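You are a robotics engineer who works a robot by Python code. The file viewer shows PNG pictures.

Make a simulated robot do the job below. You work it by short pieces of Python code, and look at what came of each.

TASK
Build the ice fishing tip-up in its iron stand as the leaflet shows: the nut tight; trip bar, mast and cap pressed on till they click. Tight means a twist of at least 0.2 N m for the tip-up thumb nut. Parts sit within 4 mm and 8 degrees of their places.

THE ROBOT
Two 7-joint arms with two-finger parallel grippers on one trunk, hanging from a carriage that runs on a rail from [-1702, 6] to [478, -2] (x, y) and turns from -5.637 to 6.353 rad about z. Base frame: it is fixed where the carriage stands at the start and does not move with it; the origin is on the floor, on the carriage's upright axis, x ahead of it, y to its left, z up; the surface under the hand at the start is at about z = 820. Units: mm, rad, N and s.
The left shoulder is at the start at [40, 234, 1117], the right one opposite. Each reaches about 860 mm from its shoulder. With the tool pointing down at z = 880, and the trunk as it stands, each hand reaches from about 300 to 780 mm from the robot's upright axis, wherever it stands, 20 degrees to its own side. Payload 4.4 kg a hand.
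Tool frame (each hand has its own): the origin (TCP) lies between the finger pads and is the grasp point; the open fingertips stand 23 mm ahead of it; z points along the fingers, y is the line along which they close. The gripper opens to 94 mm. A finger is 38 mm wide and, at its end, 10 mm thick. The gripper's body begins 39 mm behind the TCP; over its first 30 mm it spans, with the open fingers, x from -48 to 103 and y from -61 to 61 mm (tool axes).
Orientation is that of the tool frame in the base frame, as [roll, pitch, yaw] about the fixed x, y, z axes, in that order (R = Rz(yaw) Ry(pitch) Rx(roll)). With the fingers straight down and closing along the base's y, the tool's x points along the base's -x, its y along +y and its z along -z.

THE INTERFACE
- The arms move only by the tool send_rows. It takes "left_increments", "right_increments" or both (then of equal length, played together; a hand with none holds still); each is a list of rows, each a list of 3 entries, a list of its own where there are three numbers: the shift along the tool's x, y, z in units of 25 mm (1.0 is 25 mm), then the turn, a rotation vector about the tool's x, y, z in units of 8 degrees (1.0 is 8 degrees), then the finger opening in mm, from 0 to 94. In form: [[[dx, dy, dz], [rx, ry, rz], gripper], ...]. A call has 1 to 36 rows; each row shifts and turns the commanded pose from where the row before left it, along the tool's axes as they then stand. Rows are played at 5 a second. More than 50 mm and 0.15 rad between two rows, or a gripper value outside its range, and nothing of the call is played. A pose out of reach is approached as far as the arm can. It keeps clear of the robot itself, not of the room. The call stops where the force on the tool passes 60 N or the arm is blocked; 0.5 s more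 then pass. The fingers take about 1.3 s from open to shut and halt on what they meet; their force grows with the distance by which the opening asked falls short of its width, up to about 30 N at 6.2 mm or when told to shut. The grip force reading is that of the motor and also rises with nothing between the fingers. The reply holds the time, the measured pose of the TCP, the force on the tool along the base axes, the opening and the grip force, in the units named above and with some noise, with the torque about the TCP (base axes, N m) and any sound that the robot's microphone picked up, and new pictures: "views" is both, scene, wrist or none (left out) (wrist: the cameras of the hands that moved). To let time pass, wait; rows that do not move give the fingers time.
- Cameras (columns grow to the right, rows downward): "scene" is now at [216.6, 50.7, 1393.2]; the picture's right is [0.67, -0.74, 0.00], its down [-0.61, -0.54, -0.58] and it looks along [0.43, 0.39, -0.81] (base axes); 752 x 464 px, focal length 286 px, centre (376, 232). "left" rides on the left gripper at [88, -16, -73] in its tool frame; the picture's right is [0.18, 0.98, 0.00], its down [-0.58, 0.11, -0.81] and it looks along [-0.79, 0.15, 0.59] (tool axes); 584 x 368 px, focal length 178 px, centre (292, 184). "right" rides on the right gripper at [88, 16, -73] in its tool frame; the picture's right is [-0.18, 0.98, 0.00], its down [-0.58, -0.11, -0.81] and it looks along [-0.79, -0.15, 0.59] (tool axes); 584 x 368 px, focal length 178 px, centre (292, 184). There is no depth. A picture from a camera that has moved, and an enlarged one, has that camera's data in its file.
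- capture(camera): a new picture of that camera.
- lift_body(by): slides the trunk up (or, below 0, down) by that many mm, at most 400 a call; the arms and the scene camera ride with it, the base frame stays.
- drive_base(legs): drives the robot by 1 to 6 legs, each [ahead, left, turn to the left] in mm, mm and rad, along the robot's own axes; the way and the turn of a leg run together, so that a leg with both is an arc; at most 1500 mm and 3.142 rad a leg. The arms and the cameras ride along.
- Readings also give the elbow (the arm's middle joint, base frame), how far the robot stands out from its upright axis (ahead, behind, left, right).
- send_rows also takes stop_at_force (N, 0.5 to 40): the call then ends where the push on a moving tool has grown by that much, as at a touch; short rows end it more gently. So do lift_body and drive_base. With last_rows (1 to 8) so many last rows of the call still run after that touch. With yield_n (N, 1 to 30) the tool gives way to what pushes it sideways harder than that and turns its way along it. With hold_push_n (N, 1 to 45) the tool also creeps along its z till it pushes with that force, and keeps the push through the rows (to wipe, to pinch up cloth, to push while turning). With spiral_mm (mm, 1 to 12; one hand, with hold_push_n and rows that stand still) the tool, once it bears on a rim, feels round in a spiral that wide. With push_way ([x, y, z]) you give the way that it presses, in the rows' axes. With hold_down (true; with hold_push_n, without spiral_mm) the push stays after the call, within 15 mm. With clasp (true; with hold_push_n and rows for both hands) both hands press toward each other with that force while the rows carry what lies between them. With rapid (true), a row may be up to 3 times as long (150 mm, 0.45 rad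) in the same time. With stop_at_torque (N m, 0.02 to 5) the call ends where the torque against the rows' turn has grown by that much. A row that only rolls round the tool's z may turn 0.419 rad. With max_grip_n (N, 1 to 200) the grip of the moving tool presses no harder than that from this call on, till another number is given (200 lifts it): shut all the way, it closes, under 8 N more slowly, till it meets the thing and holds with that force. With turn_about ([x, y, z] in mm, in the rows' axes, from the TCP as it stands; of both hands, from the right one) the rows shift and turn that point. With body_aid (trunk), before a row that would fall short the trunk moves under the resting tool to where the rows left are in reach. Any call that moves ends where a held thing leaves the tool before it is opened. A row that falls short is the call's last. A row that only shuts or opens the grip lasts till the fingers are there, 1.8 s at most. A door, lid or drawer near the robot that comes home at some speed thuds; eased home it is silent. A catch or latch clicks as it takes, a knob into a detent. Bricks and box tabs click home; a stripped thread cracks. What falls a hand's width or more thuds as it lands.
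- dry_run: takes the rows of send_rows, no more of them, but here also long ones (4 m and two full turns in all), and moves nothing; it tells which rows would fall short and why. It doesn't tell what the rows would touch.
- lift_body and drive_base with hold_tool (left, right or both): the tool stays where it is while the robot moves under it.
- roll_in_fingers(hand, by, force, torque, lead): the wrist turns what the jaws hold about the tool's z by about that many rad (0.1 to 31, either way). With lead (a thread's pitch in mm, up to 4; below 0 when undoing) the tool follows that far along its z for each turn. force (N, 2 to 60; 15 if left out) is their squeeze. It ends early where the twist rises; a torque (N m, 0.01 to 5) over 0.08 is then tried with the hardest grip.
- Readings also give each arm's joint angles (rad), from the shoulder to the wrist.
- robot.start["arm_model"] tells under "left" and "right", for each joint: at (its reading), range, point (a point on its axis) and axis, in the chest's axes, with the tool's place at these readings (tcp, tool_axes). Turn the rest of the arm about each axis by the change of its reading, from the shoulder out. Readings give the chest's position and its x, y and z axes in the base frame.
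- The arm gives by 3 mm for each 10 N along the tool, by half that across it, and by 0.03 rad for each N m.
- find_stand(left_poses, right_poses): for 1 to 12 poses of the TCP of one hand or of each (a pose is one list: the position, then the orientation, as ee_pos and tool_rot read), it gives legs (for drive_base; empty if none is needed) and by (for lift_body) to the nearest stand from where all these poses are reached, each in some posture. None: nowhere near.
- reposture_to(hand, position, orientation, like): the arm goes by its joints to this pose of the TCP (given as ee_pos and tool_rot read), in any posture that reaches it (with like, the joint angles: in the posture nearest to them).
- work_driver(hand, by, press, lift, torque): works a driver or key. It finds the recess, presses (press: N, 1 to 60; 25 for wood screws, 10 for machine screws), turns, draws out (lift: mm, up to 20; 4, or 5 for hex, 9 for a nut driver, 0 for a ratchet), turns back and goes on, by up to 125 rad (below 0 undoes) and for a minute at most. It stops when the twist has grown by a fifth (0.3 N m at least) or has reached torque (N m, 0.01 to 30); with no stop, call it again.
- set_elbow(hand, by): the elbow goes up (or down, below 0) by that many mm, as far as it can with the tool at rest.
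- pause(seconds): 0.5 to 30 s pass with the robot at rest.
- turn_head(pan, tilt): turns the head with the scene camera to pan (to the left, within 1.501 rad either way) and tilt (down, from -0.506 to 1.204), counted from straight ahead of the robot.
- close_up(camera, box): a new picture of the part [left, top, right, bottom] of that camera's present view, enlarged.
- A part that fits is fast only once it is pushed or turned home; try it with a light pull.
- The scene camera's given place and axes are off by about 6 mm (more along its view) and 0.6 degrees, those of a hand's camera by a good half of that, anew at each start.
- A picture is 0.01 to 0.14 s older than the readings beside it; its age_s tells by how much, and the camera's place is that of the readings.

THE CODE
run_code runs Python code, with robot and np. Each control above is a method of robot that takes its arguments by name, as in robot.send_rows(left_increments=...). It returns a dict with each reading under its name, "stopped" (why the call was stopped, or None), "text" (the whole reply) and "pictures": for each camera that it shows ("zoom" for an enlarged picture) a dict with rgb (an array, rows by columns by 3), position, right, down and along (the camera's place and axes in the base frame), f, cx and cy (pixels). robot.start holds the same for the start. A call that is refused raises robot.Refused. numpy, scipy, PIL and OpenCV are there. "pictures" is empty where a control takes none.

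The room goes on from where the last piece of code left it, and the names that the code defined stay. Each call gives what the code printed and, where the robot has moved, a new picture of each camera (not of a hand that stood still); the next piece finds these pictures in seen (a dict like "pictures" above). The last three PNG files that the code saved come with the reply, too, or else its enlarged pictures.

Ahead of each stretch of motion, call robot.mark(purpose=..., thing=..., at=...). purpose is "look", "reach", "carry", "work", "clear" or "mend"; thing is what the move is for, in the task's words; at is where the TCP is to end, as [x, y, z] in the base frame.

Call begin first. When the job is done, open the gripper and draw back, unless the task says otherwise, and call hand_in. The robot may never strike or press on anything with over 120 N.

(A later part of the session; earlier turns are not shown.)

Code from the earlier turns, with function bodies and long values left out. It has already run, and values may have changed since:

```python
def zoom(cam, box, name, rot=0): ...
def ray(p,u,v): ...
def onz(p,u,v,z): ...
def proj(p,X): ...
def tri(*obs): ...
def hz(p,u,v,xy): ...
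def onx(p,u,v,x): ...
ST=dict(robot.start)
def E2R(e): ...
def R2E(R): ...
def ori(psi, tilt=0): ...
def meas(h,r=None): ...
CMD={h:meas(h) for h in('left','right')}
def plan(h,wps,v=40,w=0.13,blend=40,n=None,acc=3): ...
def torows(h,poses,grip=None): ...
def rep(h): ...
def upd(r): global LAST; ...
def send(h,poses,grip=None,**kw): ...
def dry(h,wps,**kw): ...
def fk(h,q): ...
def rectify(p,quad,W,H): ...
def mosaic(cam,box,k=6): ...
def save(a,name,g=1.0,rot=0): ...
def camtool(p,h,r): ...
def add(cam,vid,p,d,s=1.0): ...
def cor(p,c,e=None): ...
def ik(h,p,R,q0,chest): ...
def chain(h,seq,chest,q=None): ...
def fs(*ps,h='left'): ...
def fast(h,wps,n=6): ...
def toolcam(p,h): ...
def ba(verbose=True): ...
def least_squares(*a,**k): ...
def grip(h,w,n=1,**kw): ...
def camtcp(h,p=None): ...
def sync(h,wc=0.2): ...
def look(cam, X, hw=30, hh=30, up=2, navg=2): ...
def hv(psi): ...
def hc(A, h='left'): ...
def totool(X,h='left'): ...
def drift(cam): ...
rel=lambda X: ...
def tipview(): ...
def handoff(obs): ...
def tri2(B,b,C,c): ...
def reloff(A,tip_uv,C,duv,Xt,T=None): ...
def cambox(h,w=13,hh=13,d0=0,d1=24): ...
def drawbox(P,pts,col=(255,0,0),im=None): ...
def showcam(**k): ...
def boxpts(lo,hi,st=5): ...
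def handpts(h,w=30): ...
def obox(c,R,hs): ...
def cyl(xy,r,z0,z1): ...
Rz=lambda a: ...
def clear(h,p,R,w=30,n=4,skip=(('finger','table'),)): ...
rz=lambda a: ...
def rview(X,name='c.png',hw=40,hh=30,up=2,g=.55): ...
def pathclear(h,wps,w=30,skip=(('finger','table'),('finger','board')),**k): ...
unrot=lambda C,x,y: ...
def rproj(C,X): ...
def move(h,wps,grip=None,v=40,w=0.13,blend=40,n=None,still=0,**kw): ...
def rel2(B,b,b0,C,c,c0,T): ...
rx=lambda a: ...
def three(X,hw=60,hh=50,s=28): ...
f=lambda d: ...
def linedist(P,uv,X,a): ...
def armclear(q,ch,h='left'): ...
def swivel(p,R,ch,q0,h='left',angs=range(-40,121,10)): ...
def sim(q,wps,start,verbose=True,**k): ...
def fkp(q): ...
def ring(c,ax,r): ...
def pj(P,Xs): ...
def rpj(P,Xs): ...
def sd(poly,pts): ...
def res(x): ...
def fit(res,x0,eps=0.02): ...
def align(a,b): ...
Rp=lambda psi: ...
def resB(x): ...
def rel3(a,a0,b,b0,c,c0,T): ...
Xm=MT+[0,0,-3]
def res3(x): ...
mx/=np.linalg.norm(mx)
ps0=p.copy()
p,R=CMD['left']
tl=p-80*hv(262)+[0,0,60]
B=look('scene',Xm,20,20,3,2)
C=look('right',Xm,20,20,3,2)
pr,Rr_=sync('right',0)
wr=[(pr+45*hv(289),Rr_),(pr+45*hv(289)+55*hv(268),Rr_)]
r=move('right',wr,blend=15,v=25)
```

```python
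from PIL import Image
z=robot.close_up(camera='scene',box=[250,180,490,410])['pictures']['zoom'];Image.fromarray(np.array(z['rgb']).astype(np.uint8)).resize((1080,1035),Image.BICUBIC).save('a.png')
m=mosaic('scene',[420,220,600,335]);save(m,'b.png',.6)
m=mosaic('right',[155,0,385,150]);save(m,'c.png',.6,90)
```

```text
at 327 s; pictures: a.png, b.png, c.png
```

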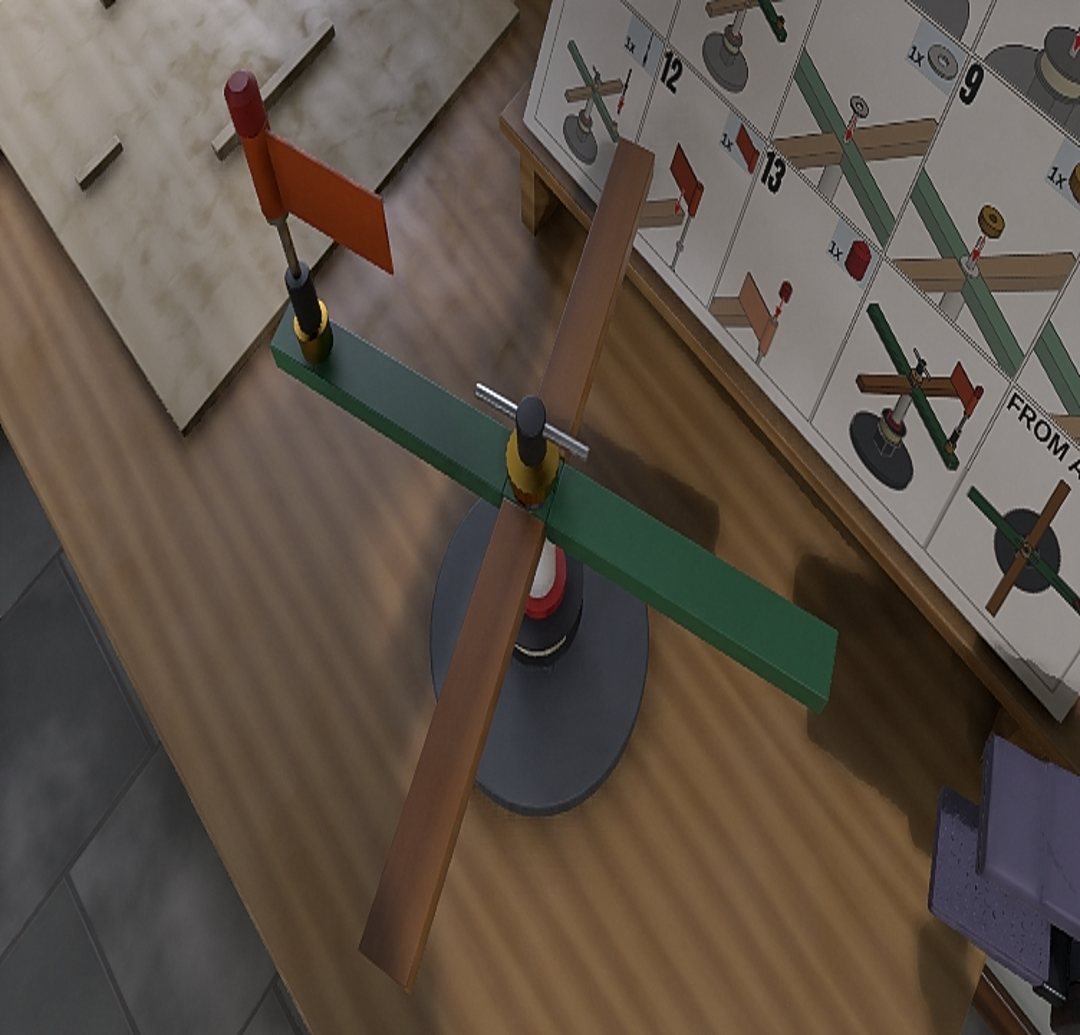

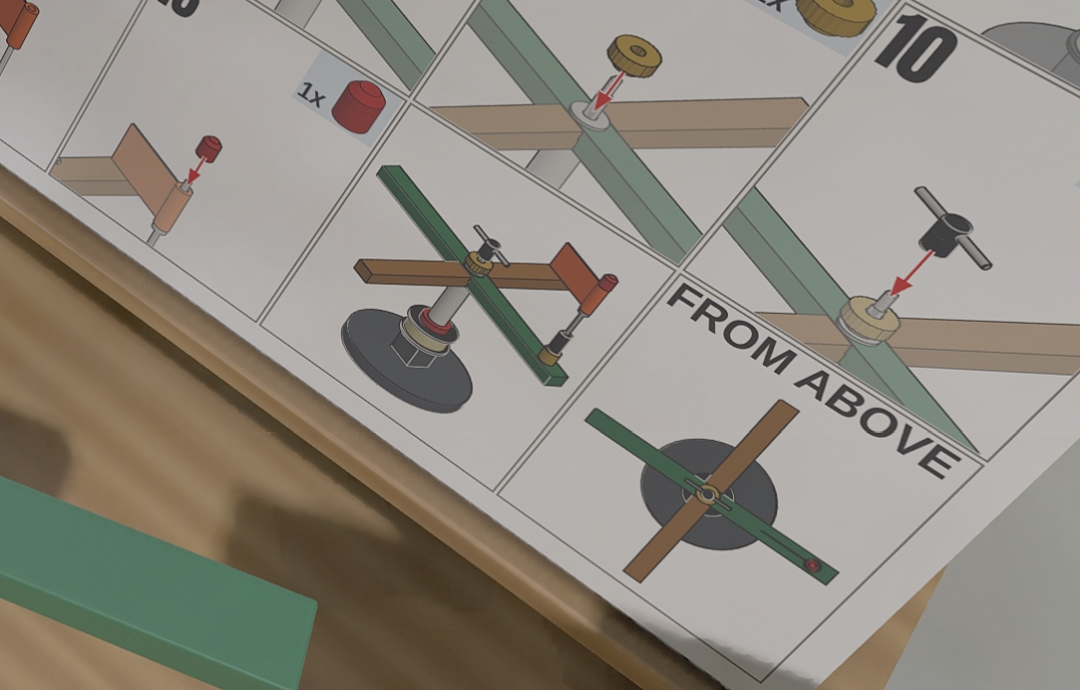

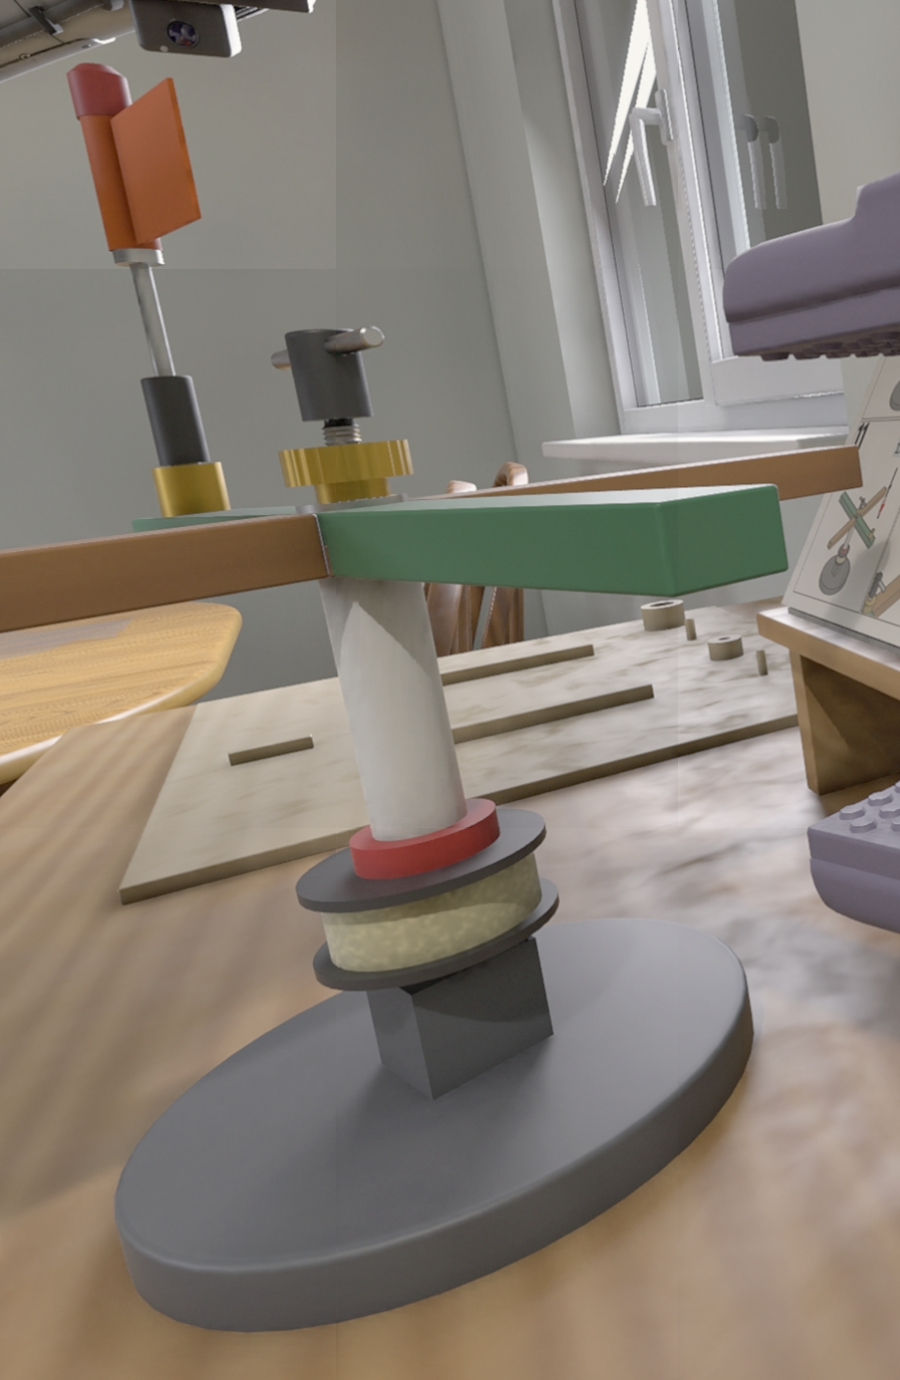

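```python
B=look('scene',np.array([490,235,1040.]),70,60,1,2)
B2=look('scene',np.array([535,100,992.]),70,40,1,2)
C=look('right',np.array([510,175,930.]),110,50,1,2)
save(B,'a.png',.6);save(B2,'b.png',.6);save(C,'c.png',.6,90)
print(B['rgb'].shape,B2['rgb'].shape,C['rgb'].shape)
```

```text
(720, 840, 3) (480, 840, 3) (600, 1320, 3)
at 327 s; pictures: a.png, b.png, c.png
```

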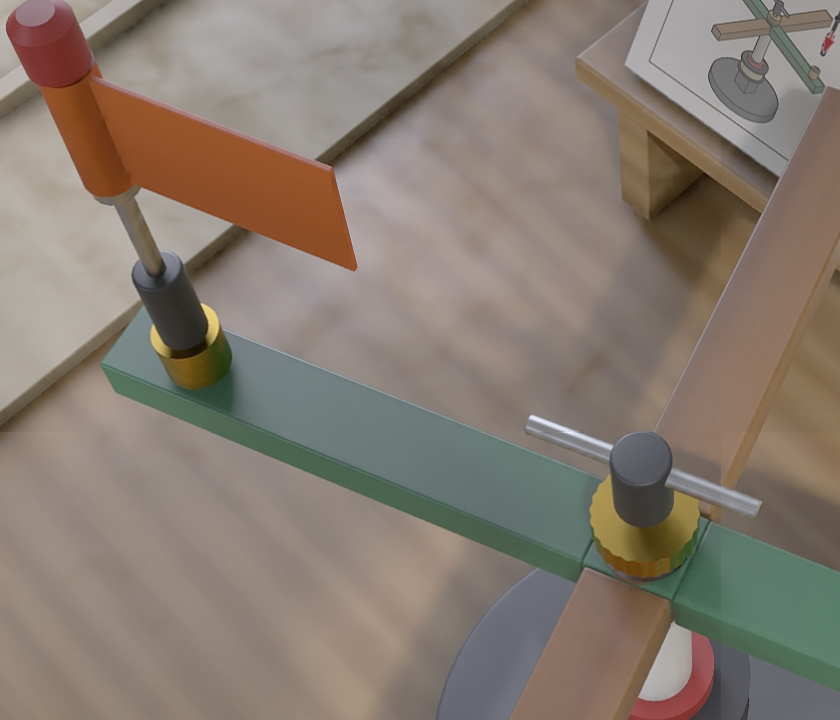

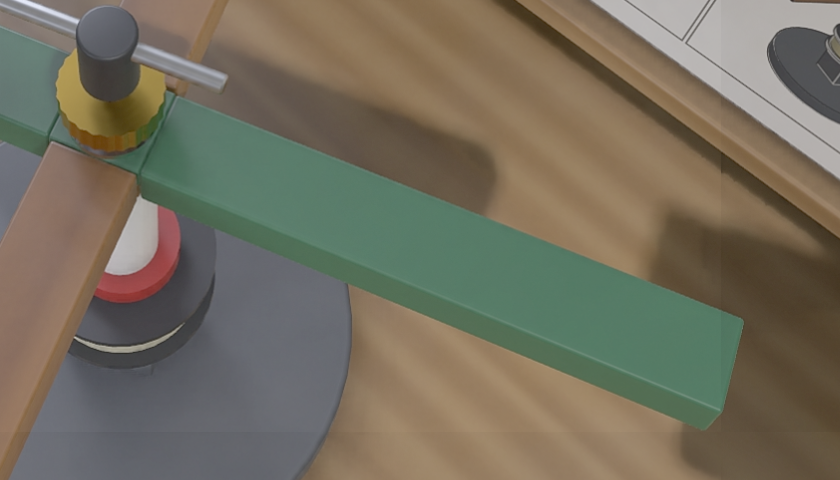

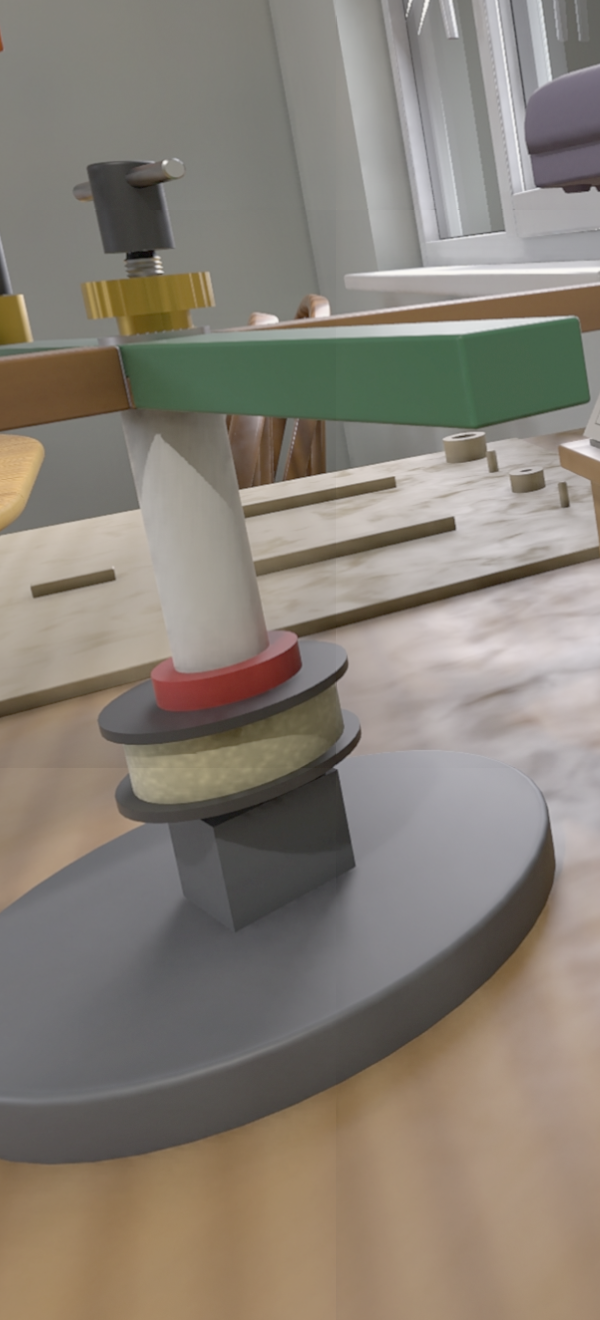

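```python
def ray(P,u,v):
    return np.array(P['along'])+(u-P['cx'])/P['f']*np.array(P['right'])+(v-P['cy'])/P['f']*np.array(P['down'])
def atz(P,u,v,z):
    d=ray(P,u,v);o=np.array(P['position']);return o+d*(z-o[2])/d[2]
def azi(P,a,b,z):
    d=atz(P,*b,z)-atz(P,*a,z);return round(np.degrees(np.arctan2(d[1],d[0]))%360,1),round(np.linalg.norm(d),1)
print('flag top',azi(B,(92,77),(332,167),1114.5),'flag bottom',azi(B,(132,184),(355,270),1076.5))
print('green',azi(B,(103,366),(582,563),992),azi(B2,(142,174),(721,410),992))
print('trip',azi(B,(528,424),(759,508),1030))
print('brown',azi(B,(510,718),(829,90),992))
print('post',azi(C,unrot(C,235,928),unrot(C,355,866),835),azi(C,unrot(C,186,897),unrot(C,235,928),835))
```

```text
flag top (np.float64(288.4), np.float64(59.0)) flag bottom (np.float64(288.6), np.float64(59.1))
green (np.float64(288.8), np.float64(144.0)) (np.float64(289.0), np.float64(146.0))
trip (np.float64(290.4), np.float64(59.5))
brown (np.float64(18.4), np.float64(212.3))
post (np.float64(16.2), np.float64(32.0)) (np.float64(290.0), np.float64(30.6))
at 327 s; pictures: none, as the robot has not moved
```

Request:
hand_in()

```text
Handed in.
```

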